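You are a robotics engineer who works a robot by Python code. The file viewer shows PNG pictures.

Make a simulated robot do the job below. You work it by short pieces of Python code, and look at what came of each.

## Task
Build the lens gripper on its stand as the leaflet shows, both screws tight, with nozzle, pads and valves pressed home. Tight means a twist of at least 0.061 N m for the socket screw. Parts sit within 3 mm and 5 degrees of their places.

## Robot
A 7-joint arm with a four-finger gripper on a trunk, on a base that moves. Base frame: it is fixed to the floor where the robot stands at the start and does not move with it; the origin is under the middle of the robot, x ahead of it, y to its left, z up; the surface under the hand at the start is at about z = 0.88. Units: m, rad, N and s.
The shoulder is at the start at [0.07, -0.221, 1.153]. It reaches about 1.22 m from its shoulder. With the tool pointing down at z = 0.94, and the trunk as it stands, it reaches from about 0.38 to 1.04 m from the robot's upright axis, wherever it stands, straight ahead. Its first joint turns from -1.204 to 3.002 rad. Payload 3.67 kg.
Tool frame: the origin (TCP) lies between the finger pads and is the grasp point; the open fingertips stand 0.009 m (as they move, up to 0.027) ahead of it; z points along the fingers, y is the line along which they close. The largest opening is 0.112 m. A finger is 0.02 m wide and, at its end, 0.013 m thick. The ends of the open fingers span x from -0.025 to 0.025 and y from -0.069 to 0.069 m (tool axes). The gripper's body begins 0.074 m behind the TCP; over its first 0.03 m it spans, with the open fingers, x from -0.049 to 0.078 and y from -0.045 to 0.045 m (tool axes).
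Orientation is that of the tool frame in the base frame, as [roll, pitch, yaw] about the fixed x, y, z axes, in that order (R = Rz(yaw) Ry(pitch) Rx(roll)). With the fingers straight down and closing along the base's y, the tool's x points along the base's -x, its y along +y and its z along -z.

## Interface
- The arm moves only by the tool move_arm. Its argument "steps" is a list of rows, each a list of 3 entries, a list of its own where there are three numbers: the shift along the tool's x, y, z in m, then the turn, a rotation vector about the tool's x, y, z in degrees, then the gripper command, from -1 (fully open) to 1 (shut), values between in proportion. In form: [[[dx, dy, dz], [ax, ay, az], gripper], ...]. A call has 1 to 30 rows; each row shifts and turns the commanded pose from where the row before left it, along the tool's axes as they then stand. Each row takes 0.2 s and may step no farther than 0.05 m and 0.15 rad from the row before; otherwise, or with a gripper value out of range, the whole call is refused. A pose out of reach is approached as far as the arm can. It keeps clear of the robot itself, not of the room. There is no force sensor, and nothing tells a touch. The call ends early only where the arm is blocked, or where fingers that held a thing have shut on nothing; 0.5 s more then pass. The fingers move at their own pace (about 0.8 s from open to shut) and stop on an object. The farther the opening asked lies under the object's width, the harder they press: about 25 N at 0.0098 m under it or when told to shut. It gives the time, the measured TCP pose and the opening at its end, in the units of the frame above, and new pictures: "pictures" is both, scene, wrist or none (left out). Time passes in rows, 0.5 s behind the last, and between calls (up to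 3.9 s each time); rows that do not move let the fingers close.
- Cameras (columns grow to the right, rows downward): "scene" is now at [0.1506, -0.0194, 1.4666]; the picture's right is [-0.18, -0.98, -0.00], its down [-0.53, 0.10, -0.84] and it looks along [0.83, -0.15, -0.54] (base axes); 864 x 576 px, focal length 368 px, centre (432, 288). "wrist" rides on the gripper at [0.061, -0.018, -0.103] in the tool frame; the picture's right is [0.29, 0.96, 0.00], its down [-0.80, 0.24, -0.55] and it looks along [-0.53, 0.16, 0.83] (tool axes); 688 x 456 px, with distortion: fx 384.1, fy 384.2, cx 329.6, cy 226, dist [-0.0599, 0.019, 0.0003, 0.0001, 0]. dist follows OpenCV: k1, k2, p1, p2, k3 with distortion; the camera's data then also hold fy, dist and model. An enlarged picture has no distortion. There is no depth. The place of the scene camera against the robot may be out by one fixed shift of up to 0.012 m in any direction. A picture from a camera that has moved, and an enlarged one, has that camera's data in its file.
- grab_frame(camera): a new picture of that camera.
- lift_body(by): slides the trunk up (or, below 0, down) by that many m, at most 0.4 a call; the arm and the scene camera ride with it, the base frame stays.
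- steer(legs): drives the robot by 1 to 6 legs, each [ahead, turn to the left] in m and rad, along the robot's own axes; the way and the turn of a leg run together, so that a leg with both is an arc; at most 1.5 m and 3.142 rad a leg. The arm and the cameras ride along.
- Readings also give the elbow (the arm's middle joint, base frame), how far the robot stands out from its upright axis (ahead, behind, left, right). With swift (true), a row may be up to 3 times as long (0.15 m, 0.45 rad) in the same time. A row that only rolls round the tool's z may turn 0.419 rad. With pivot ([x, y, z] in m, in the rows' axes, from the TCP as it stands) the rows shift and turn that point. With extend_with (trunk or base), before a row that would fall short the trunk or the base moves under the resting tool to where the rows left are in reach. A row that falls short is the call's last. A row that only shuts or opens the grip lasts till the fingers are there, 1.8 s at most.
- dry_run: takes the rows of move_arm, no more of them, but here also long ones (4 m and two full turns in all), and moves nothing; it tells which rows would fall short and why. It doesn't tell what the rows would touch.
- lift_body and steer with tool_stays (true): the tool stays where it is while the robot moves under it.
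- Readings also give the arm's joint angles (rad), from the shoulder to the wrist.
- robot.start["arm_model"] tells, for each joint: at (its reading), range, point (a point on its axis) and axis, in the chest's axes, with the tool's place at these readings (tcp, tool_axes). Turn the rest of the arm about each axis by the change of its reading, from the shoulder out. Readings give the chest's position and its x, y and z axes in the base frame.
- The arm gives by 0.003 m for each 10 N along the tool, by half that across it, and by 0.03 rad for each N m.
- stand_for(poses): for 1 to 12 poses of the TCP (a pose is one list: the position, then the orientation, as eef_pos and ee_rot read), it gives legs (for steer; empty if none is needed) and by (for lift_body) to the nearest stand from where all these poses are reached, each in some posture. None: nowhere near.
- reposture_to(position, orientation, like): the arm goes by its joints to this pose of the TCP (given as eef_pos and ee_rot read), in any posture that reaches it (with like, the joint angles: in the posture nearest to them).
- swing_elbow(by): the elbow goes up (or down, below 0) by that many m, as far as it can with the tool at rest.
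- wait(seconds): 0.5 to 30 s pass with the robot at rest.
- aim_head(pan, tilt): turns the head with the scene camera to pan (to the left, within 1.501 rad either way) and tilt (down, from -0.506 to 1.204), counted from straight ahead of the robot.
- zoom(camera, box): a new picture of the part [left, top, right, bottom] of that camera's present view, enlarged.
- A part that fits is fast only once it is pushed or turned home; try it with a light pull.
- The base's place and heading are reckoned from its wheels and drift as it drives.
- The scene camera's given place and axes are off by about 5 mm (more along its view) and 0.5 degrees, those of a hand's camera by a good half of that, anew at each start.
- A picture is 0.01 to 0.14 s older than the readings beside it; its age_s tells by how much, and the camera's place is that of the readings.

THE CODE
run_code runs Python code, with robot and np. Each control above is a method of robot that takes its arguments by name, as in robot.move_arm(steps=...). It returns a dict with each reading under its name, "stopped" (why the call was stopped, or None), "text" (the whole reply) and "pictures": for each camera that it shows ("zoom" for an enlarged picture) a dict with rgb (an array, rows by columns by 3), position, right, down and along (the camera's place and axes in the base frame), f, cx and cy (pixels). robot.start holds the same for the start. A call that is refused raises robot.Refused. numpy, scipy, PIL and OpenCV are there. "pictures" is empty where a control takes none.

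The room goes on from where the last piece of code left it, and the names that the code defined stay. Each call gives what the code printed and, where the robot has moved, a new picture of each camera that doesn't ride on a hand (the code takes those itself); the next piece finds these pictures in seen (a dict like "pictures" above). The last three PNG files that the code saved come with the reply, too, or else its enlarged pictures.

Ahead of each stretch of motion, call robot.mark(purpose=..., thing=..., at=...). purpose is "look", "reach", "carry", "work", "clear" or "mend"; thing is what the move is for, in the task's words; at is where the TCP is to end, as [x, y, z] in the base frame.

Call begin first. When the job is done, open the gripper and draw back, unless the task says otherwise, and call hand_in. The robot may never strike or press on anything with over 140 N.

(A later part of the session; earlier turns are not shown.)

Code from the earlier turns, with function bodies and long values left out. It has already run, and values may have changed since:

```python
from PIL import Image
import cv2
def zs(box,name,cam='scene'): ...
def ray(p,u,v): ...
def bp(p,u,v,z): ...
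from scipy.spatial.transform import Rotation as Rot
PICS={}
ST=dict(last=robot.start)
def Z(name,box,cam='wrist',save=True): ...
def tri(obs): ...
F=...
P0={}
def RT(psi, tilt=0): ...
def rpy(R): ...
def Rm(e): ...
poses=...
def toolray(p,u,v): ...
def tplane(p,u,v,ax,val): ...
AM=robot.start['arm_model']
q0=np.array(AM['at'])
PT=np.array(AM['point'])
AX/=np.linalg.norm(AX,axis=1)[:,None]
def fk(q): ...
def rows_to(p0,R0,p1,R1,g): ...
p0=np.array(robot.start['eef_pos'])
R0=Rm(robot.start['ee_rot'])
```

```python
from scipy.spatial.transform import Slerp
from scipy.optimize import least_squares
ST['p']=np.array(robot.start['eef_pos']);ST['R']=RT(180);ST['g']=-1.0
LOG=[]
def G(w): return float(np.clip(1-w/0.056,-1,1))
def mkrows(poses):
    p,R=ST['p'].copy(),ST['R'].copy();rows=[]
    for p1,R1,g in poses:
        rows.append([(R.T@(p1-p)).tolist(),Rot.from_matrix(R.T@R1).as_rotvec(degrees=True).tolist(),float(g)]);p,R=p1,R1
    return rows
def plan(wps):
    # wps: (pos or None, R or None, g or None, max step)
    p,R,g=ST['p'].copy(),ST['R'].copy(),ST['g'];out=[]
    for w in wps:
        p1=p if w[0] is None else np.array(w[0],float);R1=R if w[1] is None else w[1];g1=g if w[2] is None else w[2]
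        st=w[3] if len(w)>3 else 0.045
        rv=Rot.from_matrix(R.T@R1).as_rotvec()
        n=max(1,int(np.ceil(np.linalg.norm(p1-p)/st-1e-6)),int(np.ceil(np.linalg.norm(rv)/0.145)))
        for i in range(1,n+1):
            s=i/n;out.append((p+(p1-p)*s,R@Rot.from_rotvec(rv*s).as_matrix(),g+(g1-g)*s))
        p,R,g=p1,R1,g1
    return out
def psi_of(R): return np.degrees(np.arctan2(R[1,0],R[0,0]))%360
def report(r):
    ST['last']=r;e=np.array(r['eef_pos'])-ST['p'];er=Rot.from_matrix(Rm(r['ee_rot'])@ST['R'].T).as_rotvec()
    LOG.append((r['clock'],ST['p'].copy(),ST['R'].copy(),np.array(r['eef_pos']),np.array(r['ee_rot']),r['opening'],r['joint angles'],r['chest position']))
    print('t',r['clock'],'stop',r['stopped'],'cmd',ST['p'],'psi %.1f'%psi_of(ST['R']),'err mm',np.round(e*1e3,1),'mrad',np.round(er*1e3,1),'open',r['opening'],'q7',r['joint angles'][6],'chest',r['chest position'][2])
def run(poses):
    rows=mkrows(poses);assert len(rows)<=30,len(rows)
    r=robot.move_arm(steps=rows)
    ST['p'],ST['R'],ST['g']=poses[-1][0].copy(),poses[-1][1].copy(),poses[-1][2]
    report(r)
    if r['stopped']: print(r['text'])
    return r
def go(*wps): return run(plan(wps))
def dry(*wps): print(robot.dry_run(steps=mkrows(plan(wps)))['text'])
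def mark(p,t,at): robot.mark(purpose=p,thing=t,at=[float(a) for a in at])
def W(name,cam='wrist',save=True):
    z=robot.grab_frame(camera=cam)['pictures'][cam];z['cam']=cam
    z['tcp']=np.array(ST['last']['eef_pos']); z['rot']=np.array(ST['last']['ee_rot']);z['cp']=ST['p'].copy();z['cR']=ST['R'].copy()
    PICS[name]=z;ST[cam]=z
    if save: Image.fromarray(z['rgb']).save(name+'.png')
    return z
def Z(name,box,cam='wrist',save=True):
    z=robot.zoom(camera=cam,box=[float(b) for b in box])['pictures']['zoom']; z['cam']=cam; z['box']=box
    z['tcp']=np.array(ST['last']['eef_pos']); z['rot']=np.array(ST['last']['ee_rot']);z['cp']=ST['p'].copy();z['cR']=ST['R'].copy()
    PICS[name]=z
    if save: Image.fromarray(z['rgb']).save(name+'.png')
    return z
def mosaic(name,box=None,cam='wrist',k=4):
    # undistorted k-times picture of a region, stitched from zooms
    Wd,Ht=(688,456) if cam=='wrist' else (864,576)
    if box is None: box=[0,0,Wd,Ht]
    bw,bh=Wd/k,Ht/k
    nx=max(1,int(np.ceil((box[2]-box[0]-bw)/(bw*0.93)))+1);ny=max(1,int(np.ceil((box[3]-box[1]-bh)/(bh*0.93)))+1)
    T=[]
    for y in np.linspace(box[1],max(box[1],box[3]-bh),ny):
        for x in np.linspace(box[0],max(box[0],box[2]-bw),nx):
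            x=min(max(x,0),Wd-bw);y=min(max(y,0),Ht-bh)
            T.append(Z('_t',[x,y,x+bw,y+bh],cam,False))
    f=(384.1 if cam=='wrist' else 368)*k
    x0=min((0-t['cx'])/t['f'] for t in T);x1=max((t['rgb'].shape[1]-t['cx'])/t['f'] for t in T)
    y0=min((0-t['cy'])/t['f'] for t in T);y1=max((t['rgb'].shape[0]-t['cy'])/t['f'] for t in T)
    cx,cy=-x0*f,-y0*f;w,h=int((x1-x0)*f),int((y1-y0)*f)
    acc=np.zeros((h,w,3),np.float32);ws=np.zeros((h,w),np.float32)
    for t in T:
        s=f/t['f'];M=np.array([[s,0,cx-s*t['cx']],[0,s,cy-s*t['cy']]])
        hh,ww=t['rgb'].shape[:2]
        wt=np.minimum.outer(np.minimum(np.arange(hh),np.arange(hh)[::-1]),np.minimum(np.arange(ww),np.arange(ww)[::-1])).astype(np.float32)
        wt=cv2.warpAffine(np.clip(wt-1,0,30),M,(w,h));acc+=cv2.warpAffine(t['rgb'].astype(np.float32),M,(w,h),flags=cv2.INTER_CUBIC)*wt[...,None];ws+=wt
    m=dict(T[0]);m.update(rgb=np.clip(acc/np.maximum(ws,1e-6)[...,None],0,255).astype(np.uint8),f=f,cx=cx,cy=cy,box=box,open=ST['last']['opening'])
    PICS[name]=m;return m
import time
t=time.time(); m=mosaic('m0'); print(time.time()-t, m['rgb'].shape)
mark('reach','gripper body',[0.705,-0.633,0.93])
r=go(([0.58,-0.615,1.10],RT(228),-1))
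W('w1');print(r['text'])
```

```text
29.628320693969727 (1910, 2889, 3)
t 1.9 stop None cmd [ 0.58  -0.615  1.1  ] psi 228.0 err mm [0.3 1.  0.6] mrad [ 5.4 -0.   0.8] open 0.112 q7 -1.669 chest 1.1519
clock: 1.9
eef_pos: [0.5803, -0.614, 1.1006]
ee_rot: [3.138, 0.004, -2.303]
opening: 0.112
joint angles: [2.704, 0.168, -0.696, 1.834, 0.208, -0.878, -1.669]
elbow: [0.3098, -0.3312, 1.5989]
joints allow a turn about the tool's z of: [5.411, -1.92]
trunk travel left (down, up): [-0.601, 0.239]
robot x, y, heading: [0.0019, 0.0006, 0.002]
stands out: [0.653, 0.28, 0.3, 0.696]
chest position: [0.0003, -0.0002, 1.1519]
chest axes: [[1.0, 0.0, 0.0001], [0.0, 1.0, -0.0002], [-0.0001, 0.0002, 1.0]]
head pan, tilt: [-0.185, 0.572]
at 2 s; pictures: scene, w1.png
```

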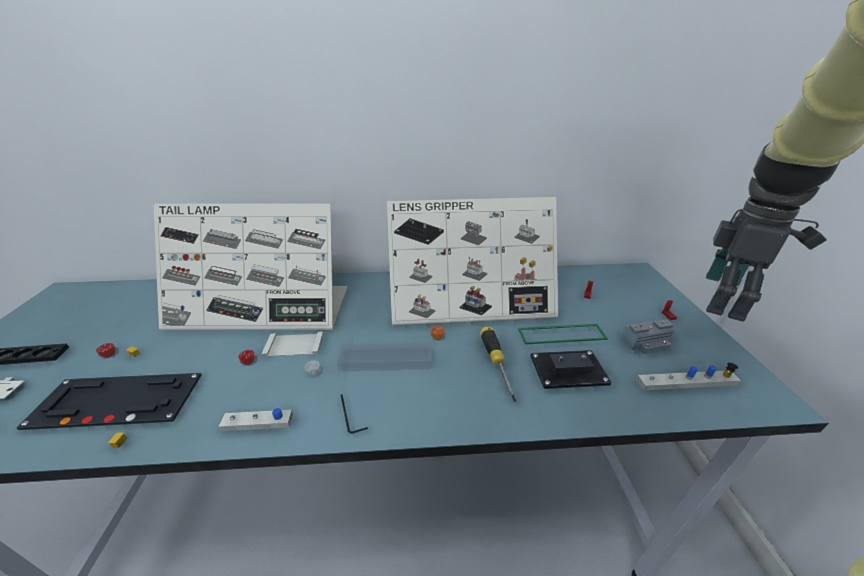

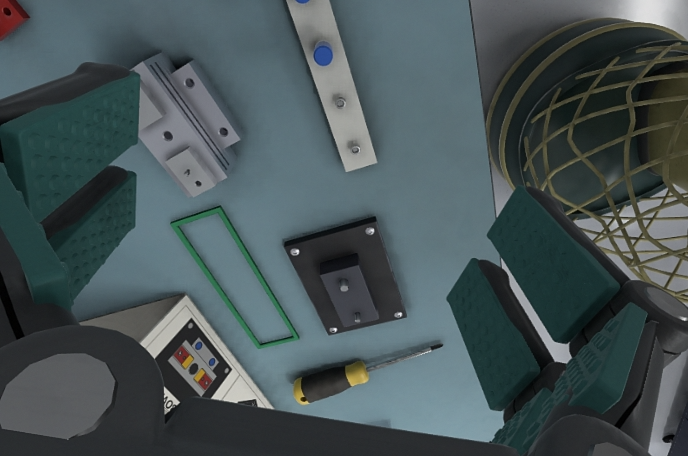

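```python
mosaic('m1',[120,20,430,345])
r=go(([0.69,-0.633,1.02],RT(268),-1),([0.706,-0.635,0.995],RT(272),-1))
W('w2');mosaic('m2',[100,0,660,420]);
```

```text
t 3.6 stop None cmd [ 0.706 -0.635  0.995] psi 272.0 err mm [-0.9  0.7 -0.2] mrad [ 2.9  3.7 -1.1] open 0.112 q7 -2.161 chest 1.1524
at 4 s; pictures: scene, w2.png
```

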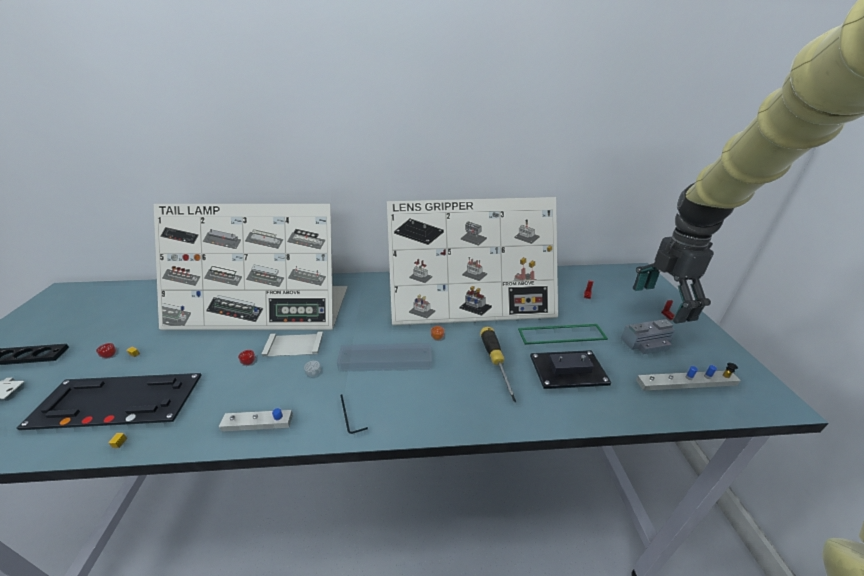

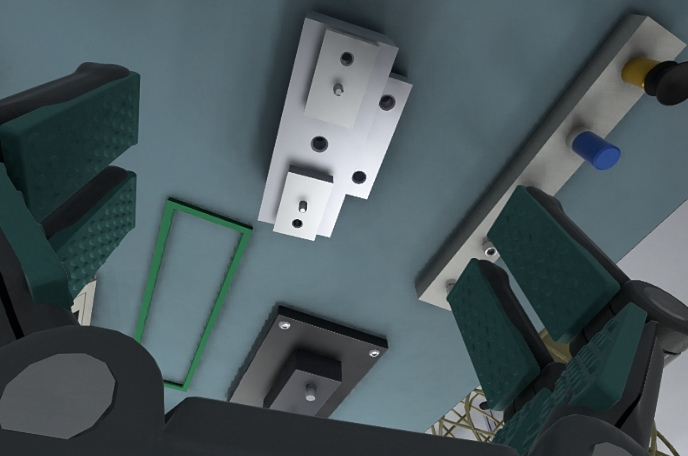

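```python
HE={'wrist':np.zeros(6),'scene':np.zeros(6)}   # rot (cam frame), trans (cam frame)
def campose(p,he=None,d=None):
    he=HE[p.get('cam','scene')] if he is None else he
    R=np.c_[p['right'],p['down'],p['along']];U,_,V=np.linalg.svd(R);R=U@V
    t=np.array(p['position'])+R@he[3:];R=R@Rot.from_rotvec(he[:3]).as_matrix()
    d=p.get('d') if d is None else d
    if d is not None: t=t+d[3:];R=Rot.from_rotvec(d[:3]).as_matrix()@R
    return R,t
def norm_uv(p,u,v):
    if p.get('dist') is not None:
        K=np.array([[p['f'],0,p['cx']],[0,p.get('fy',p['f']),p['cy']],[0,0,1]])
        return cv2.undistortPoints(np.array([[[u,v]]],float),K,np.array(p['dist'],float))[0,0]
    return np.array([(u-p['cx'])/p['f'],(v-p['cy'])/p['f']])
def ray(p,u,v):
    p=PICS[p] if isinstance(p,str) else p
    R,t=campose(p);d=R@np.r_[norm_uv(p,u,v),1];return t,d/np.linalg.norm(d)
def proj(p,X,he=None,d=None):
    p=PICS[p] if isinstance(p,str) else p
    R,t=campose(p,he,d);Y=(np.asarray(X,float)-t)@R;x=Y[...,0]/Y[...,2];y=Y[...,1]/Y[...,2]
    if p.get('dist') is not None:
        k1,k2,p1,p2,k3=p['dist'];r2=x*x+y*y;s=1+k1*r2+k2*r2*r2
        x,y=x*s+2*p1*x*y+p2*(r2+2*x*x),y*s+p1*(r2+2*y*y)+2*p2*x*y
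    return np.stack([p['cx']+p['f']*x,p['cy']+p.get('fy',p['f'])*y],-1)
OB={k:[o for o in v if o[0].startswith('w')] for k,v in F.items()}
for k,o in dict(bodyC=[('w1',167,135.5),('w2',319.5,144)],bodyVL=[('w1',223,131.5),('w2',359,177.5)],bodyVR=[('w1',189.5,83),('w2',387,103)],bodySL=[('w1',198.5,183.5),('w2',297.5,223.5)],bodySR=[('w2',347,59)],bigpin=[('w1',344.5,288),('w2',310,398)],smallpin=[('w1',357.5,322)],val1=[('w1',323,55),('w2',609,158)],scr1=[('w1',355.5,149.5)],scr2=[('w1',340,102.5),('w2',491,252)],rackFL=[('w1',377,163)],rackBL=[('w1',346,171)],bodyBL=[('w1',193,196),('w2',258,220)],manFL=[('w1',241,139),('w2',367,199)],manFR=[('w1',191,61),('w2',412,84)],blkFR=[('w2',341,381),('w1',359,264)]).items(): OB[k]+=o
keys=[k for k in OB if len(OB[k])>1]
def res(x):
    he=x[:6];out=[he[:3]/0.005,he[3:]/0.003]
    for i,k in enumerate(keys):
        for n,u,v in OB[k]:
            out.append((proj(n,x[6+3*i:9+3*i],he)-[u,v])/(0.7*PICS[n]['f']/384))
    return np.concatenate(out)
s=least_squares(res,np.r_[np.zeros(6),np.concatenate([P0[k] for k in keys])],x_scale=1e-3)
print(s.x[:6],np.sqrt(np.diag(np.linalg.inv(s.jac.T@s.jac)))[:6],np.std(s.fun))
HE['wrist']=s.x[:6].copy()
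P1={k:s.x[6+3*i:9+3*i] for i,k in enumerate(keys)}
for k in keys: print(k,P1[k],P1[k]-P0[k])
def crop(name,c,half,out='a.png',size=900,lines=None,pts=None,asp=1.0):
    p=PICS[name];uv=proj(p,c);R,t=campose(p);hp=half*p['f']/((np.array(c)-t)@R[:,2]);s=size/(2*hp)
    M=np.array([[s,0,size/2-s*uv[0]],[0,s,size*asp/2-s*uv[1]]]);im=cv2.warpAffine(p['rgb'],M,(size,int(size*asp)),flags=cv2.INTER_CUBIC)
    q=dict(p);q.update(rgb=im.copy(),f=p['f']*s,cx=p['cx']*s+M[0,2],cy=p['cy']*s+M[1,2]);q.pop('fy',None)
    for L in lines or []:
        cv2.polylines(im,[np.round(proj(q,L)*16).astype(np.int32)],False,(0,255,0),1,cv2.LINE_AA,4)
    for X in pts if pts is not None else []:
        cv2.drawMarker(im,tuple(np.round(proj(q,X)).astype(int).tolist()),(255,0,255),cv2.MARKER_CROSS,9,1)
    if out: Image.fromarray(im).save(out);PICS[out[:-4]]=q
    return im
crop('m2',P1['bodyC']+[-0.005,-0.005,0],0.068,'c2.png',1100);
```

```text
[-0.0135  0.0396 -0.0074 -0.015   0.0096  0.0066] [0.0026 0.0032 0.0035 0.0013 0.002  0.0026] 7.929021643938033
bigpin [ 0.6545 -0.4288  0.9402] [0.0051 0.0052 0.0107]
smallpin [ 0.659  -0.3819  0.9415] [0.0042 0.0044 0.0123]
blkFR [ 0.634  -0.4417  0.9297] [0.0062 0.0056 0.0106]
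bodyC [ 0.7136 -0.619   0.9397] [0.0072 0.014  0.0097]
bodyVL [ 0.6841 -0.5994  0.9167] [0.008  0.0127 0.0103]
bodyVR [ 0.6866 -0.6406  0.9155] [0.009  0.0154 0.0089]
bodySL [ 0.7113 -0.5804  0.9475] [0.0068 0.0115 0.0093]
bodySR [ 0.7167 -0.6564  0.9473] [0.0095 0.0173 0.0085]
bodyBL [ 0.7287 -0.5696  0.938 ] [0.0051 0.0129 0.0075]
manFL [ 0.6747 -0.5885  0.9166] [0.0077 0.0121 0.0106]
manFR [ 0.6784 -0.6526  0.9129] [0.0091 0.0157 0.0061]
scr1 [ 0.5942 -0.5472  0.9206] [0.0097 0.0063 0.0091]
scr2 [ 0.5914 -0.5838  0.9222] [0.0113 0.0094 0.0107]
val1 [ 0.5843 -0.6434  0.9427] [ 0.0092 -0.0109  0.0118]
rackFL [ 0.5828 -0.5261  0.9142] [0.0095 0.006  0.0105]
rackBL [ 0.6093 -0.5291  0.9137] [0.009  0.0061 0.0093]
at 4 s; pictures: c2.png
```

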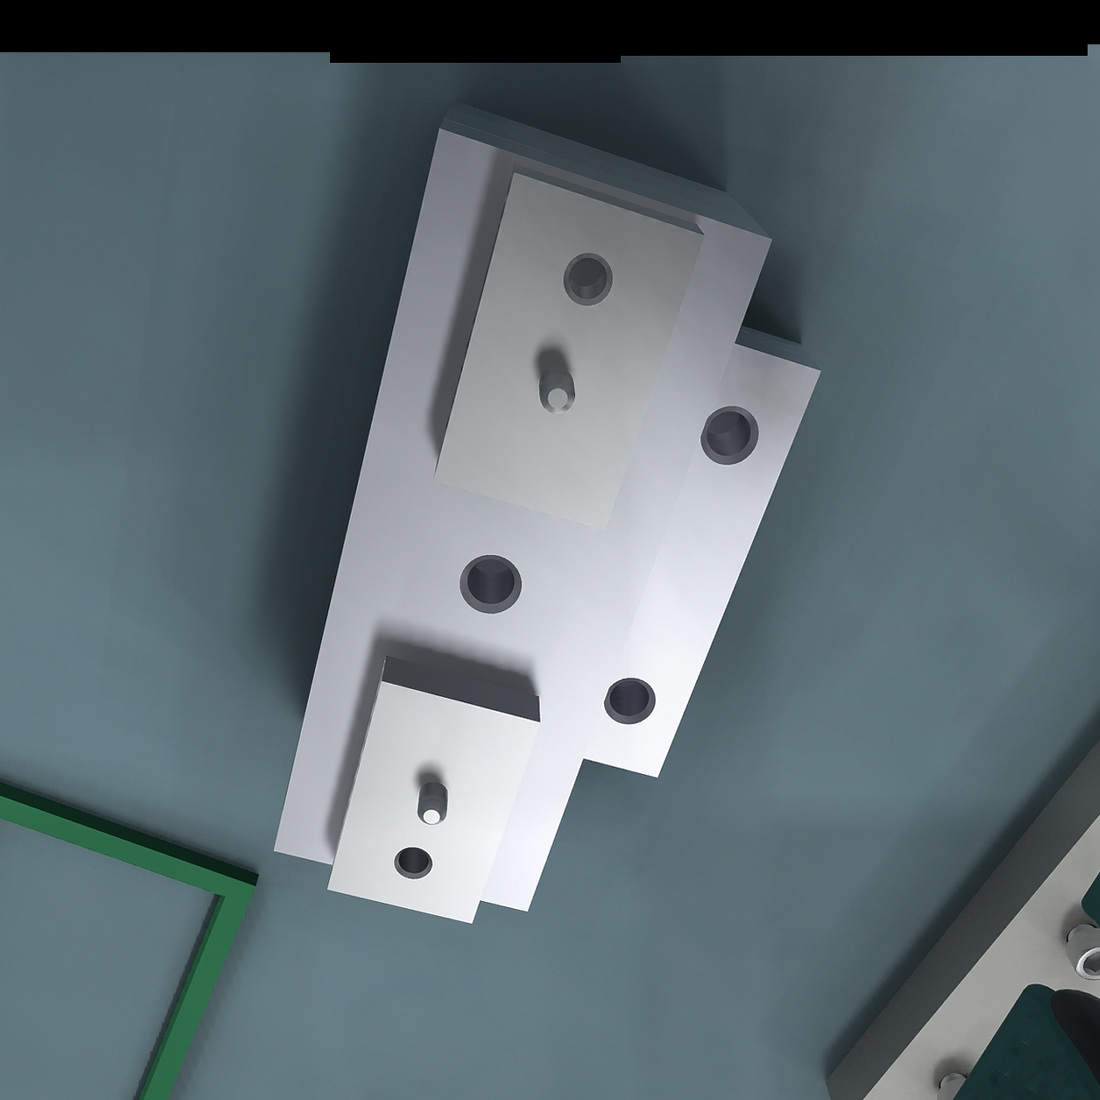

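```python
OB['val1']=[o for o in OB['val1'] if o[0]!='w2'];OB['val2'].append(('w2',609,158))
keys=[k for k in OB if len(OB[k])>1]
s=least_squares(res,np.r_[np.zeros(6),np.concatenate([P0[k] for k in keys])],x_scale=1e-3)
print(s.x[:6],np.sqrt(np.diag(np.linalg.inv(s.jac.T@s.jac)))[:6],np.std(s.fun),np.abs(s.fun).max())
HE['wrist']=s.x[:6].copy()
P1={k:s.x[6+3*i:9+3*i] for i,k in enumerate(keys)}
for k in keys: print(k,P1[k],P1[k]-P0[k])
crop('m1',(P1['bigpin']+P1['smallpin'])/2+[0,-0.005,-0.02],0.07,'c1.png',800);
for n in ['m0','m1','m2']:
    p=PICS[n];R=Rm(p['rot']);print(R.T@(p['position']-p['tcp']),R.T@p['along'],R.T@p['right'])
```

```text
[ 0.0079 -0.0005 -0.0104  0.0054  0.0074  0.0051] [0.0027 0.0034 0.0034 0.0014 0.002  0.0026] 0.7606526955243523 2.455484131218393
bigpin [ 0.6458 -0.4307  0.9306] [-0.0036  0.0034  0.0011]
smallpin [ 0.6523 -0.3821  0.9292] [-0.0025  0.0042  0.    ]
blkFR [ 0.6252 -0.4435  0.9195] [-0.0027  0.0038  0.0005]
bodyC [ 0.7028 -0.6259  0.9341] [-0.0037  0.0072  0.0041]
bodyVL [ 0.6739 -0.6055  0.9096] [-0.0022  0.0066  0.0032]
bodyVR [ 0.6759 -0.6481  0.9101] [-0.0017  0.0079  0.0035]
bodySL [ 0.7008 -0.5855  0.9408] [-0.0037  0.0064  0.0026]
bodySR [ 0.7044 -0.6652  0.9421] [-0.0027  0.0085  0.0033]
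bodyBL [ 0.7194 -0.5745  0.9307] [-0.0042  0.008   0.0002]
manFL [ 0.6645 -0.5941  0.909 ] [-0.0025  0.0065  0.0031]
manFR [ 0.6675 -0.6602  0.9079] [-0.0018  0.0081  0.0012]
scr1 [ 0.5842 -0.5484  0.9123] [-0.0003  0.0051  0.0008]
scr2 [ 0.5802 -0.5877  0.9136] [0.0001 0.0055 0.0021]
val1 [ 0.5756 -0.6266  0.9328] [0.0005 0.0059 0.0019]
val2 [ 0.5716 -0.6653  0.9334] [0.0012 0.007  0.0024]
rackFL [ 0.5732 -0.5271  0.9051] [-0.0001  0.005   0.0013]
rackBL [ 0.6002 -0.5303  0.9038] [-0.0001  0.005  -0.0006]
[ 0.0605 -0.018  -0.104 ] [-0.5303  0.1606  0.8324] [ 0.2873  0.9579 -0.0018]
[ 0.0626 -0.0194 -0.1031] [-0.5303  0.1564  0.8333] [0.2861 0.9582 0.0022]
[ 0.0616 -0.0193 -0.1046] [-0.5319  0.1589  0.8318] [0.2881 0.9576 0.0013]
at 4 s; pictures: c1.png
```

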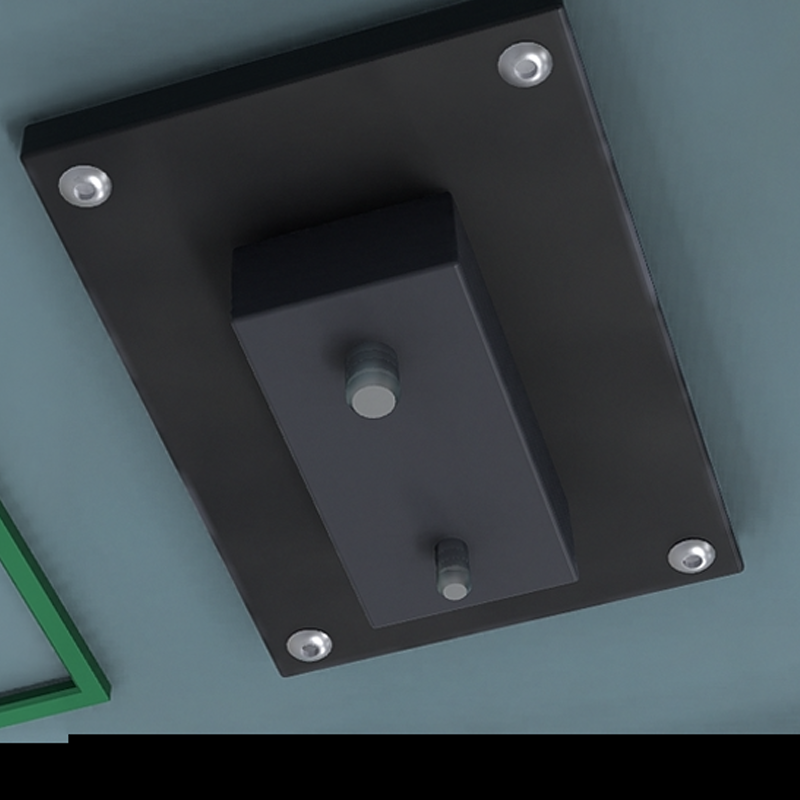

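```python
src=r'''
from scipy.ndimage import map_coordinates, gaussian_filter1d
OBJ=globals().get('OBJ',{});MEAS=globals().get('MEAS',{})
def m_body(d):
    B=[('b',-d['lx'],d['lx'],-d['ly'],d['ly'],0,d['h']),('b',-d['mx'],d['mx'],-d['my'],-d['ly'],0,d['mh']),('c',0,0,d['h'],d['rc'])]
    for s in(-1,1):
        a,b=sorted([s*d['s0'],s*d['s1']])
        B+=[('b',a,b,-d['sy'],d['sy'],d['h'],d['sh']),('c',s*d['sx'],0,d['sh'],d['rs']),('c',s*d['px'],0,d['ph'],d['rp']),('c',s*d['vx'],-d['vy'],d['mh'],d['rc'])]
    return B
def m_stand(d):
    B=[('b',-d['lx'],d['lx'],d['oy']-d['ly'],d['oy']+d['ly'],0,d['h']),('b',-d['bx'],d['bx'],-d['by'],d['by'],d['h'],d['bh']),('c',d['px'],0,d['ph'],d['r1']),('c',-d['px'],0,d['ph'],d['r2'])]
    for s in(-1,1):
        for t in(-1,1): B.append(('c',s*d['sx'],d['oy']+t*d['sy'],d['sh'],d['rs']))
    return B
def m_rack(d): return [('b',-d['lx'],d['lx'],-d['ly'],d['ly'],0,d['h'])]
def m_gasket(d):
    a,b,w,h=d['lx'],d['ly'],d['w'],d['h'];B=[]
    for x,y in((a,b),(a-w,b-w)):
        c=[(-x,-y,h),(x,-y,h),(x,y,h),(-x,y,h)]
        B+=[('l',c[i],c[(i+1)%4]) for i in range(4)]
    return B
def oRt(pose): return Rot.from_rotvec([pose[3],pose[4],0]).as_matrix()@Rot.from_rotvec([0,0,pose[5]]).as_matrix(),np.array(pose[:3])
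_T=np.linspace(0.08,0.92,14)[:,None];_T2=np.linspace(0.15,0.85,5)[:,None];_A=np.linspace(0,2*np.pi,24,endpoint=False)
def samples(prims,camloc):
    P=[];T=[]
    def line(a,b,tt):
        a=np.array(a,float);b=np.array(b,float);P.append(a+(b-a)*tt);T.append(np.repeat([(b-a)/np.linalg.norm(b-a)],len(tt),0))
    for q in prims:
        if q[0] in('b','t'):
            _,x0,x1,y0,y1,z0,z1=q;c=[(x0,y0),(x1,y0),(x1,y1),(x0,y1)]
            for i in range(4):
                line((*c[i],z1),(*c[(i+1)%4],z1),_T);line((*c[i],z0),(*c[i],z1),_T2)
                if q[0]=='b': line((*c[i],z0),(*c[(i+1)%4],z0),_T2)
        elif q[0]=='l': line(q[1],q[2],_T)
        elif q[0]=='c':
            P.append(np.c_[q[1]+q[4]*np.cos(_A),q[2]+q[4]*np.sin(_A),q[3]+0*_A]);T.append(np.c_[-np.sin(_A),np.cos(_A),0*_A])
        elif q[0]=='y':
            _,x,y,r,z0,z1=q;v=camloc[:2]-[x,y];D=np.linalg.norm(v);a0=np.arctan2(v[1],v[0]);da=np.arccos(min(r/D,0.99))
            for a in(a0+da,a0-da): line((x+r*np.cos(a),y+r*np.sin(a),z0),(x+r*np.cos(a),y+r*np.sin(a),z1),_T)
    return np.concatenate(P),np.concatenate(T)
def osamp(o,cam,pose=None,dims=None):
    R,t=oRt(OBJ[o]['pose'] if pose is None else pose);P,T=samples(OBJ[o]['m'](OBJ[o]['d'] if dims is None else dims),(cam-t)@R*1e3)
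    return P@R.T*1e-3+t,T@R.T
def hitbox(A,c,lo,hi):
    D=c-A;D=np.where(np.abs(D)<1e-9,1e-9,D);t0=(lo-A)/D;t1=(hi-A)/D
    a=np.minimum(t0,t1).max(1);b=np.maximum(t0,t1).min(1);return (b>np.maximum(a,0))&(a<1)
def hitcyl(A,c,x,y,r,z0,z1):
    D=c-A;e=A[:,:2]-[x,y];a=(D[:,:2]**2).sum(1)+1e-12;b=(e*D[:,:2]).sum(1);disc=b*b-a*((e**2).sum(1)-r*r);sq=np.sqrt(np.maximum(disc,0))
    u0=(z0-A[:,2])/D[:,2];u1=(z1-A[:,2])/D[:,2]
    return (disc>0)&(np.minimum((-b+sq)/a,np.maximum(u0,u1))>np.maximum(np.maximum((-b-sq)/a,np.minimum(u0,u1)),0))
CT=globals().get('CT')
if CT is None:
    _R=np.array([[0.2873,0.9578,0],[-0.7975,0.2392,-0.5539],[-0.5305,0.1591,0.8326]]).T;U,_,V=np.linalg.svd(_R);CT=dict(R=U@V,t=np.array([0.0613,-0.0184,-0.1033]))
def camtool():
    he=HE['wrist'];return CT['R']@Rot.from_rotvec(he[:3]).as_matrix(),CT['t']+CT['R']@he[3:]
def toolpose(n):
    R,t=campose(PICS[n]);Rc,tc=camtool();Rt=R@Rc.T;return Rt,t-Rt@tc
def visible(n,X,objs):
    p=PICS[n];R,c=campose(p);ok=np.ones(len(X),bool);e=0.15
    for o in objs:
        Ro,t=oRt(OBJ[o]['pose']);A=(X-t)@Ro*1e3;cc=(c-t)@Ro*1e3
        for q in OBJ[o]['m'](OBJ[o]['d']):
            if q[0] in('b','t','ob'): ok&=~hitbox(A,cc,np.array(q[1::2])+e,np.array(q[2::2])-e)
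            elif q[0] in('y','oy'): ok&=~hitcyl(A,cc,q[1],q[2],q[3]-e,q[4]+e,q[5]-e)
    if p['cam']=='wrist' or 'tool' in p:
        Rt,t=toolpose(p.get('tool',n));A=(X-t)@Rt*1e3;cc=(c-t)@Rt*1e3;w=p.get('open',0.112)*500;zt=tipz(w/500)*1e3
        for s in(-1,1):
            for x0,x1 in((-26,-4),(4,26)):
                y=sorted([s*w,s*(w+16)]);ok&=~hitbox(A,cc,np.array([x0,y[0],zt-60]),np.array([x1,y[1],zt]))
                y=sorted([s*w,s*(w+28)]);ok&=~hitbox(A,cc,np.array([x0-2,y[0],zt-80]),np.array([x1+2,y[1],zt-48]))
        if p['cam']=='wrist':
            Y=(X-c)@R;x,y=Y[:,0]/Y[:,2],Y[:,1]/Y[:,2];ok&=(Y[:,2]>0)&(y<0.50+0.16*x)&~((x<-0.42)&(y>0.25))
    uv=proj(p,X);h,w=p['rgb'].shape[:2];ok&=(uv[:,0]>12)&(uv[:,1]>12)&(uv[:,0]<w-12)&(uv[:,1]<h-12)
    return ok
def measure(n,objs,rng,occ=None,thr=1.5):
    p=PICS[n];R,c=campose(p);M={}
    for o in objs:
        X,T=osamp(o,c);idx=np.where(visible(n,X,list(objs)+list(occ or [])))[0]
        if len(idx)==0: continue
        uv=proj(p,X[idx]);t=proj(p,X[idx]+T[idx]*1e-4)-uv;t/=np.linalg.norm(t,axis=1)[:,None];nn=np.c_[-t[:,1],t[:,0]]
        s=np.arange(-rng-3,rng+3.01,0.5);k=np.arange(-2,2.1,1)
        Q=(uv[:,None,None]+nn[:,None,None]*s[None,:,None,None]+t[:,None,None]*k[None,None,:,None]).astype(np.float32).reshape(len(idx),-1,2)
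        V=cv2.remap(p['rgb'],Q[...,0],Q[...,1],cv2.INTER_LINEAR).reshape(len(idx),len(s),len(k),3).astype(float)
        blank=(V.sum(3)==0).any((1,2));V=np.sqrt(V.mean(2)+5)*20
        g=np.linalg.norm(gaussian_filter1d(V,2,axis=1,order=1),axis=2)*2
        pk=(g[:,1:-1]>=g[:,:-2])&(g[:,1:-1]>g[:,2:])&(np.abs(s[1:-1])<=rng)
        sc=np.where(pk,g[:,1:-1]*np.exp(-0.5*(s[1:-1]/rng)**2),0);j=sc.argmax(1)+1;i=np.arange(len(idx))
        a,b,cc=g[i,j-1],g[i,j],g[i,j+1];off=s[j]+0.25*(a-cc)/np.minimum(a-2*b+cc,-1e-9);ok=(sc.max(1)>thr*2)&~blank
        M[o]=(idx[ok],(uv+nn*off[:,None])[ok],nn[ok],np.clip(b[ok]/15,0.2,1))
    MEAS[n]=M;return M
def fit(pics,poses={},dims={},he=False,cams=True,sig=1.0,sp=(0.002,0.0007),verbose=True,extra=None):
    # poses: {obj: indices}; dims: {obj: names or 'all'}; 'tz' in poses ties z of the objects listed there
    S=[]
    if he: S+=[(HE[c],i,1e-3,0,(0.005 if i<3 else 0.004)*(1 if c=='wrist' else 2)) for c in (['wrist'] if he is True else he) for i in range(6)]
    for n in (pics if cams is True else cams or []):
        if PICS[n].get('d') is None: PICS[n]['d']=np.zeros(6)
        S+=[(PICS[n]['d'],i,1e-3,0,sp[0] if i<3 else sp[1]) for i in range(6)]
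    for o,ix in poses.items():
        if o=='tz': S.append((TZ,0,1e-3,TZ[0],0.05))
        else: S+=[(OBJ[o]['pose'],i,1e-3 if i<3 else 1e-2,OBJ[o]['pose'][i],0.02 if i<3 else 0.2) for i in ix]
    for o,ks in dims.items():
        d=OBJ[o]['d'];S+=[(d,k,1.0,d[k],3.0) for k in (list(d) if ks=='all' else ks)]
    sc=np.array([s[2] for s in S]);mu=np.array([s[3] for s in S]);sg=np.array([s[4] for s in S])
    def setx(x):
        for s,v in zip(S,x*sc): s[0][s[1]]=v
        for o in poses.get('tz',[]): OBJ[o]['pose'][2]=TZ[0]
    def raw():
        out={}
        for n in pics:
            c=campose(PICS[n])[1]
            for o,(idx,uv,nn,w) in MEAS[n].items():
                out[n,o]=(((proj(n,osamp(o,c)[0][idx])-uv)*nn).sum(1),w)
        return out
    def f(x):
        setx(x);r=[np.sign(e)*np.sqrt(np.log1p((e/sig)**2))*w*0.7 for e,w in raw().values()]
        return np.concatenate(r+[(x*sc-mu)/sg]+([extra()] if extra else []))
    s=least_squares(f,np.array([s[0][s[1]] for s in S])/sc,diff_step=None,max_nfev=25,ftol=1e-5);setx(s.x)
    ST['sd']=np.sqrt(np.diag(np.linalg.inv(s.jac.T@s.jac)))*sc
    if verbose: print({k:(len(e),round(float(np.median(np.abs(e))),2)) for k,(e,w) in raw().items() if len(e)})
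def overlay(n,objs,c,half,out='a.png',size=800,asp=1.0,gain=1.0):
    crop(n,c,half,out,size,asp=asp);q=PICS[out[:-4]];im=(255*(q['rgb']/255.)**(1/gain)).astype(np.uint8);cam=campose(q)[1]
    for o in objs:
        X,_=osamp(o,cam);X=X[visible(n,X,objs)]
        for u in proj(q,X): cv2.circle(im,tuple(np.round(u*16).astype(int).tolist()),20,(255,255,0),-1,cv2.LINE_AA,4)
    Image.fromarray(im).save(out)
def L2W(o,x): R,t=oRt(OBJ[o]['pose']);return np.array(x,float)@R.T*1e-3+t
def W2L(o,X): R,t=oRt(OBJ[o]['pose']);return (np.array(X)-t)@R*1e3
'''
open('lib.py','w').write(src);exec(src)
def tipz(w): return float(np.interp(w,[0,0.03,0.06,0.09,0.112],[0.027,0.027,0.024,0.017,0.009]))
TZ=[0.892]
OBJ['body0']=dict(m=m_body,pose=np.array([0.7028,-0.6257,0.893,0,0,np.radians(-87.6)]),d=dict(lx=50,ly=20,h=40,mx=33,my=38,mh=16,rc=3.8,s0=12.5,s1=48,sy=11,sh=48,sx=40,rs=2.7,px=28.5,ph=53,rp=1,vx=21.4,vy=28))
OBJ['stand']=dict(m=m_stand,pose=np.array([0.649,-0.4064,0.892,0,0,np.radians(-97.2)]),d=dict(lx=70,ly=48,oy=0,h=8,bx=40,by=20,bh=28,px=24.5,ph=38,r1=3.5,r2=2.3,sx=62,sy=40,sh=9,rs=4.5))
OBJ['rack']=dict(m=m_rack,pose=np.array([0.5755,-0.6268,0.892,0,0,np.radians(-96.7)]),d=dict(lx=98.5,ly=13.7,h=13))
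pics=['m0','m1','m2'];objs=['body0','stand','rack']
for rng,sig in [(14,4),(8,2),(5,1),(3,0.7)]:
    for n in pics: measure(n,objs,rng)
    fit(pics,poses={'body0':[0,1,5],'stand':[0,1,5],'rack':[0,1,5],'tz':objs},dims={o:'all' for o in objs},he=True,sig=sig)
print(HE['wrist'],ST['sd'][:6],TZ)
for o in objs: print(o,OBJ[o]['pose'],np.degrees(OBJ[o]['pose'][5]),{k:round(v,2) for k,v in OBJ[o]['d'].items()})
for n in pics: print(n,PICS[n]['d'],toolpose(n)[1]-PICS[n]['cp'])
overlay('m2',objs,L2W('body0',[0,-8,40]),0.07,'a.png');overlay('m1',objs,L2W('stand',[0,0,20]),0.075,'b.png',gain=1.5)
```

```text
{('m0', 'body0'): (446, 1.57), ('m0', 'stand'): (238, 0.58), ('m0', 'rack'): (71, 0.11), ('m1', 'body0'): (304, 1.23), ('m1', 'stand'): (304, 0.76), ('m1', 'rack'): (39, 0.28), ('m2', 'body0'): (362, 0.93), ('m2', 'stand'): (185, 0.68), ('m2', 'rack'): (34, 0.1)}
{('m0', 'body0'): (436, 0.5), ('m0', 'stand'): (241, 0.28), ('m0', 'rack'): (69, 0.05), ('m1', 'body0'): (299, 0.31), ('m1', 'stand'): (306, 0.18), ('m1', 'rack'): (39, 0.12), ('m2', 'body0'): (388, 0.24), ('m2', 'stand'): (184, 0.46), ('m2', 'rack'): (42, 0.09)}
{('m0', 'body0'): (436, 0.26), ('m0', 'stand'): (241, 0.25), ('m0', 'rack'): (68, 0.07), ('m1', 'body0'): (297, 0.12), ('m1', 'stand'): (306, 0.14), ('m1', 'rack'): (39, 0.08), ('m2', 'body0'): (391, 0.13), ('m2', 'stand'): (184, 0.46), ('m2', 'rack'): (44, 0.11)}
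{('m0', 'body0'): (418, 0.14), ('m0', 'stand'): (238, 0.2), ('m0', 'rack'): (68, 0.06), ('m1', 'body0'): (294, 0.09), ('m1', 'stand'): (306, 0.13), ('m1', 'rack'): (39, 0.1), ('m2', 'body0'): (389, 0.11), ('m2', 'stand'): (184, 0.36), ('m2', 'rack'): (46, 0.12)}
[0.0026 0.0045 0.0027 0.0031 0.0037 0.0024] [0.0012 0.0027 0.0039 0.0013 0.0025 0.0034] [np.float64(0.8890654738385791)]
body0 [ 0.7044 -0.6275  0.8891  0.      0.     -1.5324] -87.80252626388011 {'lx': np.float64(49.77), 'ly': np.float64(19.93), 'h': np.float64(39.75), 'mx': np.float64(33.87), 'my': np.float64(37.86), 'mh': np.float64(15.87), 'rc': np.float64(4.12), 's0': np.float64(13.9), 's1': np.float64(48.77), 'sy': np.float64(10.97), 'sh': np.float64(47.72), 'sx': np.float64(40.8), 'rs': np.float64(2.73), 'px': np.float64(28.86), 'ph': np.float64(53.58), 'rp': np.float64(1.1), 'vx': np.float64(21.89), 'vy': np.float64(28.87)}
stand [ 0.6506 -0.4058  0.8891  0.      0.     -1.6881] -96.71831825557818 {'lx': np.float64(69.08), 'ly': np.float64(47.47), 'oy': np.float64(-0.02), 'h': np.float64(9.6), 'bx': np.float64(39.56), 'by': np.float64(19.72), 'bh': np.float64(29.57), 'px': np.float64(23.94), 'ph': np.float64(39.71), 'r1': np.float64(3.58), 'r2': np.float64(2.1), 'sx': np.float64(60.8), 'sy': np.float64(38.84), 'sh': np.float64(10.44), 'rs': np.float64(4.46)}
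rack [ 0.5744 -0.6274  0.8891  0.      0.     -1.6882] -96.72443769752289 {'lx': np.float64(99.52), 'ly': np.float64(13.97), 'h': np.float64(13.94)}
m0 [ 0.0005  0.0002 -0.0001 -0.     -0.0003 -0.0002] [0.0007 0.0003 0.0005]
m1 [ 0.001  -0.0001 -0.0006  0.      0.0007  0.0003] [ 0.0005 -0.0001  0.0007]
m2 [-0.0013 -0.0004  0.0007  0.     -0.0004 -0.0001] [0.0001 0.0001 0.001 ]
at 4 s; pictures: a.png, b.png
```

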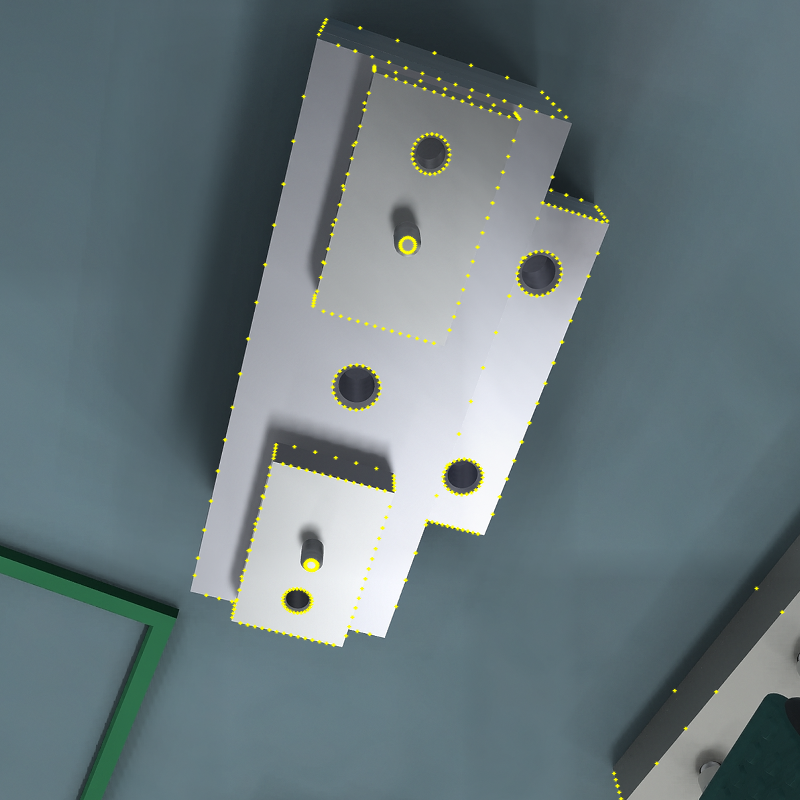

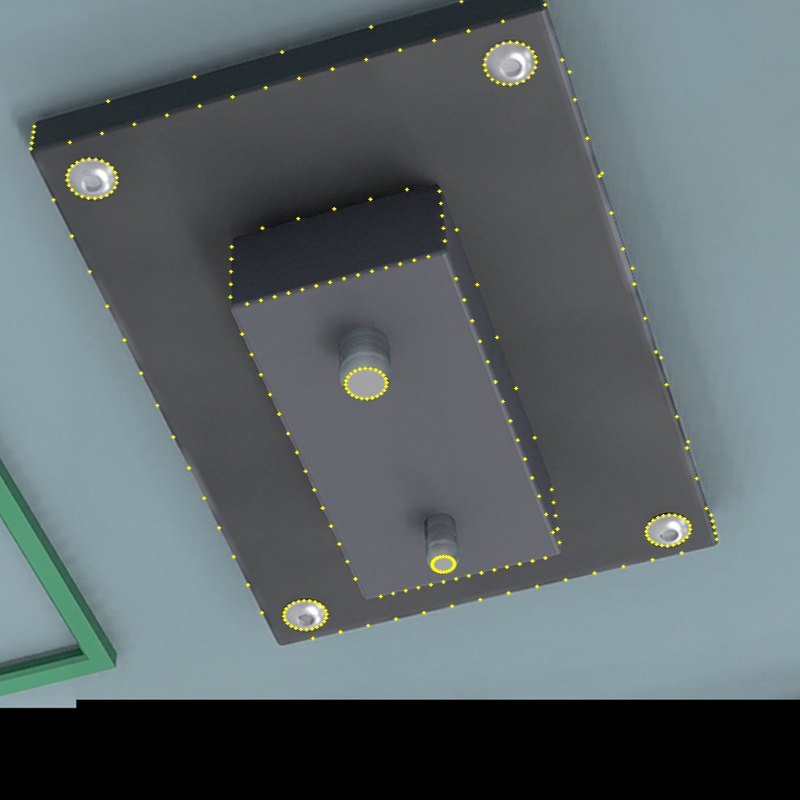

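```python
OBJ['body0']['d'].update(lx=50,ly=20,h=40,mx=34,my=38,mh=16,s0=14,s1=49,sy=11,sh=48,sx=41,px=29,vx=22,vy=29)
OBJ['rack']['d'].update(lx=100,ly=14,h=14)
g=[bp('w1',*u,TZ[0]+0.003) for u in [(171,221),(221,207),(299,338),(259,348)]]
print(np.linalg.norm(g[0]-g[1]),np.linalg.norm(g[1]-g[2]))
v=g[1]-g[2]
OBJ['gasket']=dict(m=m_gasket,pose=np.array([*np.mean(g,0)[:2],TZ[0],0,0,np.arctan2(v[1],v[0])]),d=dict(lx=np.linalg.norm(v)*500,ly=np.linalg.norm(g[0]-g[1])*500,w=5,h=3))
def camz(): return np.array([(camtool()[1][2]+0.098)/0.0003])
objs=['body0','stand','rack']
fit(pics,poses={'body0':[0,1,5],'stand':[0,1,5],'rack':[0,1,5],'tz':objs},dims={'stand':'all','body0':['rc','rs','ph','rp']},he=True,sig=2,extra=camz)
def show(*os):
    for o in os: print(o,OBJ[o]['pose'][:3],np.round(np.degrees(OBJ[o]['pose'][3:]),2),{k:round(float(v),2) for k,v in OBJ[o]['d'].items()})
print(HE['wrist'],TZ,camtool()[1]);show(*objs)
mosaic('s2',[520,225,760,400],'scene',6)
HE['scene'][:]=0
def pnp_init(n,pairs,key):
    def f(x): return np.r_[np.concatenate([(proj(m,X,x)-uv)/1.5 for m,X,uv in pairs]),x[:3]/0.01,x[3:]/0.01]
    HE[key][:]=least_squares(f,np.zeros(6),x_scale=1e-3).x
pnp_init('s2',[('s0_stand',L2W('stand',[24,0,40]),(528,258)),('s0_stand',L2W('stand',[-24,0,40]),(366,267)),('s0_rack',L2W('body0',[0,0,40]),(181,54)),('s0_rack',L2W('body0',[41,0,48]),(302,17)),('s0_rack',L2W('rack',[-100,-14,14]),(148,472)),('s0_rack',L2W('rack',[100,-14,14]),(832,435))],'scene')
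for rng,sig in [(10,3),(5,1),(3,0.7)]:
    measure('s2',objs,rng);fit(['s2'],he=['scene'],sig=sig)
print(HE['scene'],PICS['s2']['d'])
Rt,tt=toolpose('m2');print(tt)
L=[(np.array([[x0,y0*s,9],[x1,y0*s,9],[x1,y1*s,9],[x0,y1*s,9],[x0,y0*s,9]])*1e-3)@Rt.T+tt for s in(-1,1) for x0,x1 in((-25,-5),(5,25)) for y0,y1 in [(56,69)]]
crop('s2',tt+[0,0,0.03],0.09,'a.png',900,lines=L);
```

```text
0.053868469719493016 0.19677623795114688
{('m0', 'body0'): (418, 0.17), ('m0', 'stand'): (238, 0.25), ('m0', 'rack'): (68, 0.11), ('m1', 'body0'): (294, 0.12), ('m1', 'stand'): (306, 0.17), ('m1', 'rack'): (39, 0.28), ('m2', 'body0'): (389, 0.18), ('m2', 'stand'): (184, 0.42), ('m2', 'rack'): (46, 0.2)}
[ 0.0027  0.0043  0.0024  0.0029 -0.0002  0.0062] [np.float64(0.8823252524998642)] [ 0.0591 -0.0147 -0.098 ]
body0 [ 0.7048 -0.6283  0.8823] [  0.     0.   -87.78] {'lx': 50.0, 'ly': 20.0, 'h': 40.0, 'mx': 34.0, 'my': 38.0, 'mh': 16.0, 'rc': 4.13, 's0': 14.0, 's1': 49.0, 'sy': 11.0, 'sh': 48.0, 'sx': 41.0, 'rs': 2.73, 'px': 29.0, 'ph': 53.85, 'rp': 1.11, 'vx': 22.0, 'vy': 29.0}
stand [ 0.6507 -0.4057  0.8823] [  0.     0.   -96.68] {'lx': 69.35, 'ly': 47.69, 'oy': 0.01, 'h': 9.71, 'bx': 39.79, 'by': 19.75, 'bh': 29.76, 'px': 24.04, 'ph': 39.95, 'r1': 3.6, 'r2': 2.11, 'sx': 61.05, 'sy': 39.01, 'sh': 10.54, 'rs': 4.47}
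rack [ 0.5742 -0.6283  0.8823] [  0.     0.   -96.72] {'lx': 100.0, 'ly': 14.0, 'h': 14.0}
{('s2', 'body0'): (463, 0.74), ('s2', 'stand'): (299, 0.53), ('s2', 'rack'): (78, 0.1)}
{('s2', 'body0'): (453, 0.3), ('s2', 'stand'): (299, 0.47), ('s2', 'rack'): (77, 0.07)}
{('s2', 'body0'): (440, 0.23), ('s2', 'stand'): (294, 0.44), ('s2', 'rack'): (76, 0.09)}
[-0.0097  0.0011 -0.0004 -0.0042  0.0022  0.0046] [ 0.      0.0004 -0.      0.      0.     -0.    ]
[ 0.7061 -0.635   0.9956]
at 4 s; pictures: a.png
```

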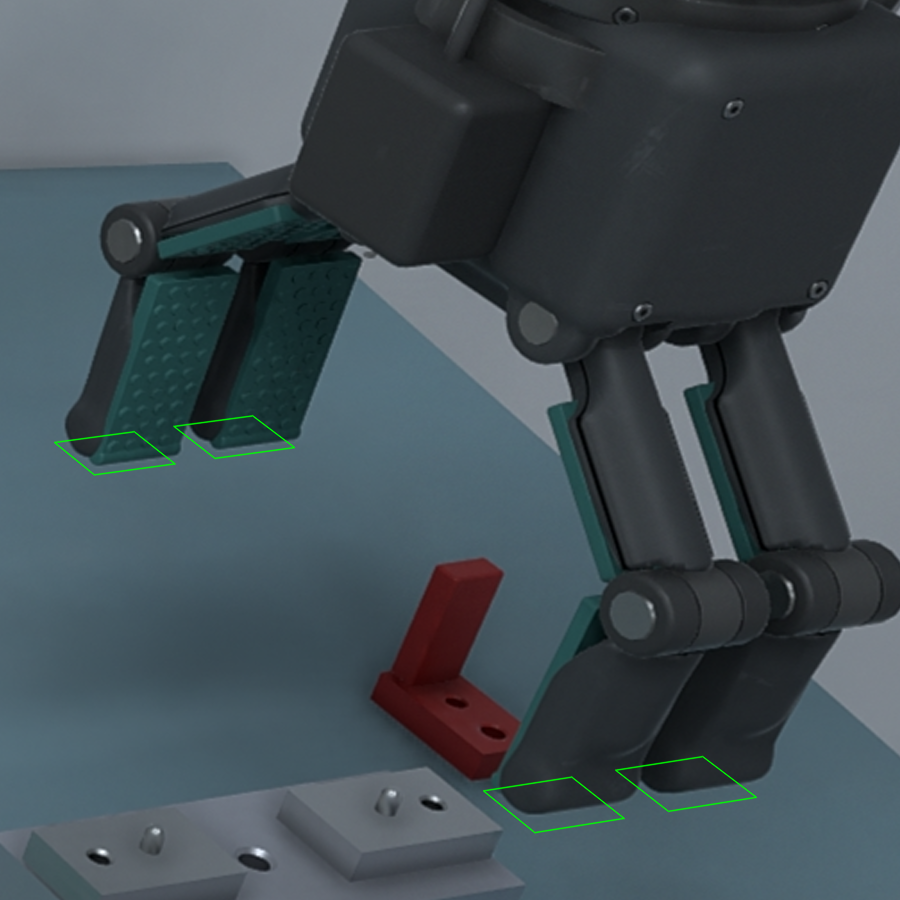

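```python
def camz(): return np.array([(camtool()[1][2]+0.096)/0.0002])
OBJ['gasket']['pose'][2]=TZ[0]
for rng,sig in [(10,3),(5,1),(3,1)]:
    for n in pics: measure(n,['gasket'],rng,occ=objs)
    fit(pics,poses={'gasket':[0,1,5]},dims={'gasket':'all'},cams=False,sig=sig)
show('gasket')
for n in pics: measure(n,objs,3)
fit(pics+['s2'],poses={'body0':[0,1,5],'stand':[0,1,5],'rack':[0,1,5],'tz':objs+['gasket']},he=['wrist','scene'],sig=1,extra=camz,verbose=False)
print(TZ,camtool()[1]);
def opsi(o): return np.degrees(OBJ[o]['pose'][5])%360
pg=L2W('body0',[0,0,47]);print(pg,opsi('body0'))
mark('reach','gripper body',pg)
r=go((pg+[0,0,0.02],RT(opsi('body0')),G(0.07),0.025),(pg,None,G(0.06),0.012),(None,None,G(0.028)))
W('w3');mosaic('m3',[100,0,660,420]);
```

```text
{('m0', 'gasket'): (112, 2.62), ('m1', 'gasket'): (107, 1.78), ('m2', 'gasket'): (71, 0.83)}
{('m0', 'gasket'): (111, 2.54), ('m1', 'gasket'): (97, 0.59), ('m2', 'gasket'): (70, 0.76)}
{('m0', 'gasket'): (87, 1.56), ('m1', 'gasket'): (87, 0.39), ('m2', 'gasket'): (68, 0.77)}
gasket [ 0.7604 -0.4474  0.8823] [  0.     0.   -95.74] {'lx': 97.65, 'ly': 26.41, 'w': 4.27, 'h': 0.42}
[np.float64(0.8803183842907079)] [ 0.0589 -0.0148 -0.096 ]
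[ 0.705  -0.6282  0.9273] 272.272268194213
t 5.8 stop None cmd [ 0.705  -0.6282  0.9273] psi 272.3 err mm [0.  0.5 0.5] mrad [-2.1  3.5  2.1] open 0.0401 q7 -2.168 chest 1.1528
at 6 s; pictures: scene, w3.png
```

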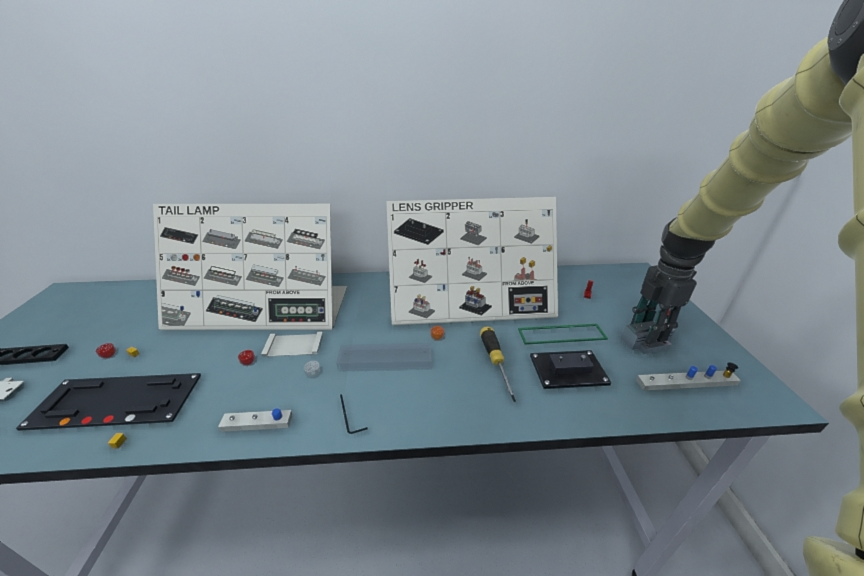

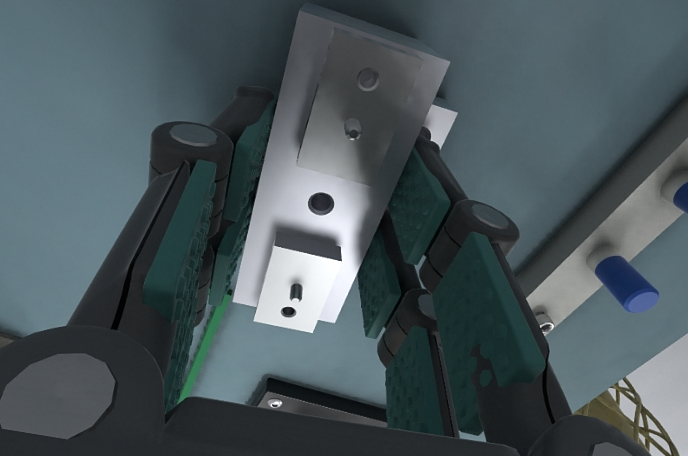

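```python
import copy
def clone(a,b): OBJ[b]=dict(m=OBJ[a]['m'],pose=OBJ[a]['pose'].copy(),d=OBJ[a]['d'])
def setpose(o,R,t):
    z=R[:,2];ax=np.cross([0,0,1],z);s=np.linalg.norm(ax);rv=ax/max(s,1e-12)*np.arctan2(s,z[2]);Rz=Rot.from_rotvec(rv).as_matrix().T@R
    OBJ[o]['pose'][:]=[*t,rv[0],rv[1],np.arctan2(Rz[1,0],Rz[0,0])]
def inhand(o,n):
    Rt,tt=toolpose(n);R,t=oRt(OBJ[o]['pose']);return Rt.T@R,Rt.T@(t-tt)
def place(o,n,H):
    Rt,tt=toolpose(n);setpose(o,Rt@H[0],tt+Rt@H[1])
def loc(ns,objs,poses={},dims={},occ=None,steps=((14,4),(7,1.5),(3,0.7)),**k):
    for i,(rng,sig) in enumerate(steps):
        for n in ns: measure(n,objs,rng,occ)
        fit(ns,poses=poses,dims=dims,sig=sig,verbose=(i==len(steps)-1),**k)
def terr(n):
    Rt,tt=toolpose(n);p=PICS[n];e=tt-p['cp'];er=Rot.from_matrix(Rt@p['cR'].T).as_rotvec()
    print(n,'tool-cmd mm',np.round(e*1e3,2),'mrad',np.round(er*1e3,1));return e,er
clone('body0','body')
loc(['m3'],['body','rack','stand'],poses={'body':[0,1,5]},steps=((25,8),(14,4),(7,1.5),(3,0.7)))
print((OBJ['body']['pose']-OBJ['body0']['pose'])*1e3);terr('m3')
loc(['m3'],['body'],poses={'body':range(6)},cams=False)
H=inhand('body','m3');print(H)
overlay('m3',['body','rack','stand'],L2W('body',[-5,-8,40]),0.06,'a.png',1000,gain=1.3)
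for n in pics: terr(n)
```

```text
{('m3', 'body'): (327, 0.22), ('m3', 'rack'): (7, 0.07), ('m3', 'stand'): (41, 0.21)}
[-0.3786 -0.3945  0.      0.      0.     -1.9044]
m3 tool-cmd mm [0.07 0.12 0.72] mrad [-0.8  2.3 -0.5]
{('m3', 'body'): (326, 0.25)}
(array([[ 1.    ,  0.0015,  0.0003],
       [ 0.0015, -1.    ,  0.0028],
       [ 0.0003, -0.0028, -1.    ]]), array([0.0005, 0.0003, 0.0477]))
m0 tool-cmd mm [0.65 0.17 0.93] mrad [0.5 0.4 0.4]
m1 tool-cmd mm [0.48 0.04 0.69] mrad [ 4.4 -1.5 -0.9]
m2 tool-cmd mm [ 0.12 -0.02  0.57] mrad [3.3 2.5 0.7]
at 6 s; pictures: a.png
```

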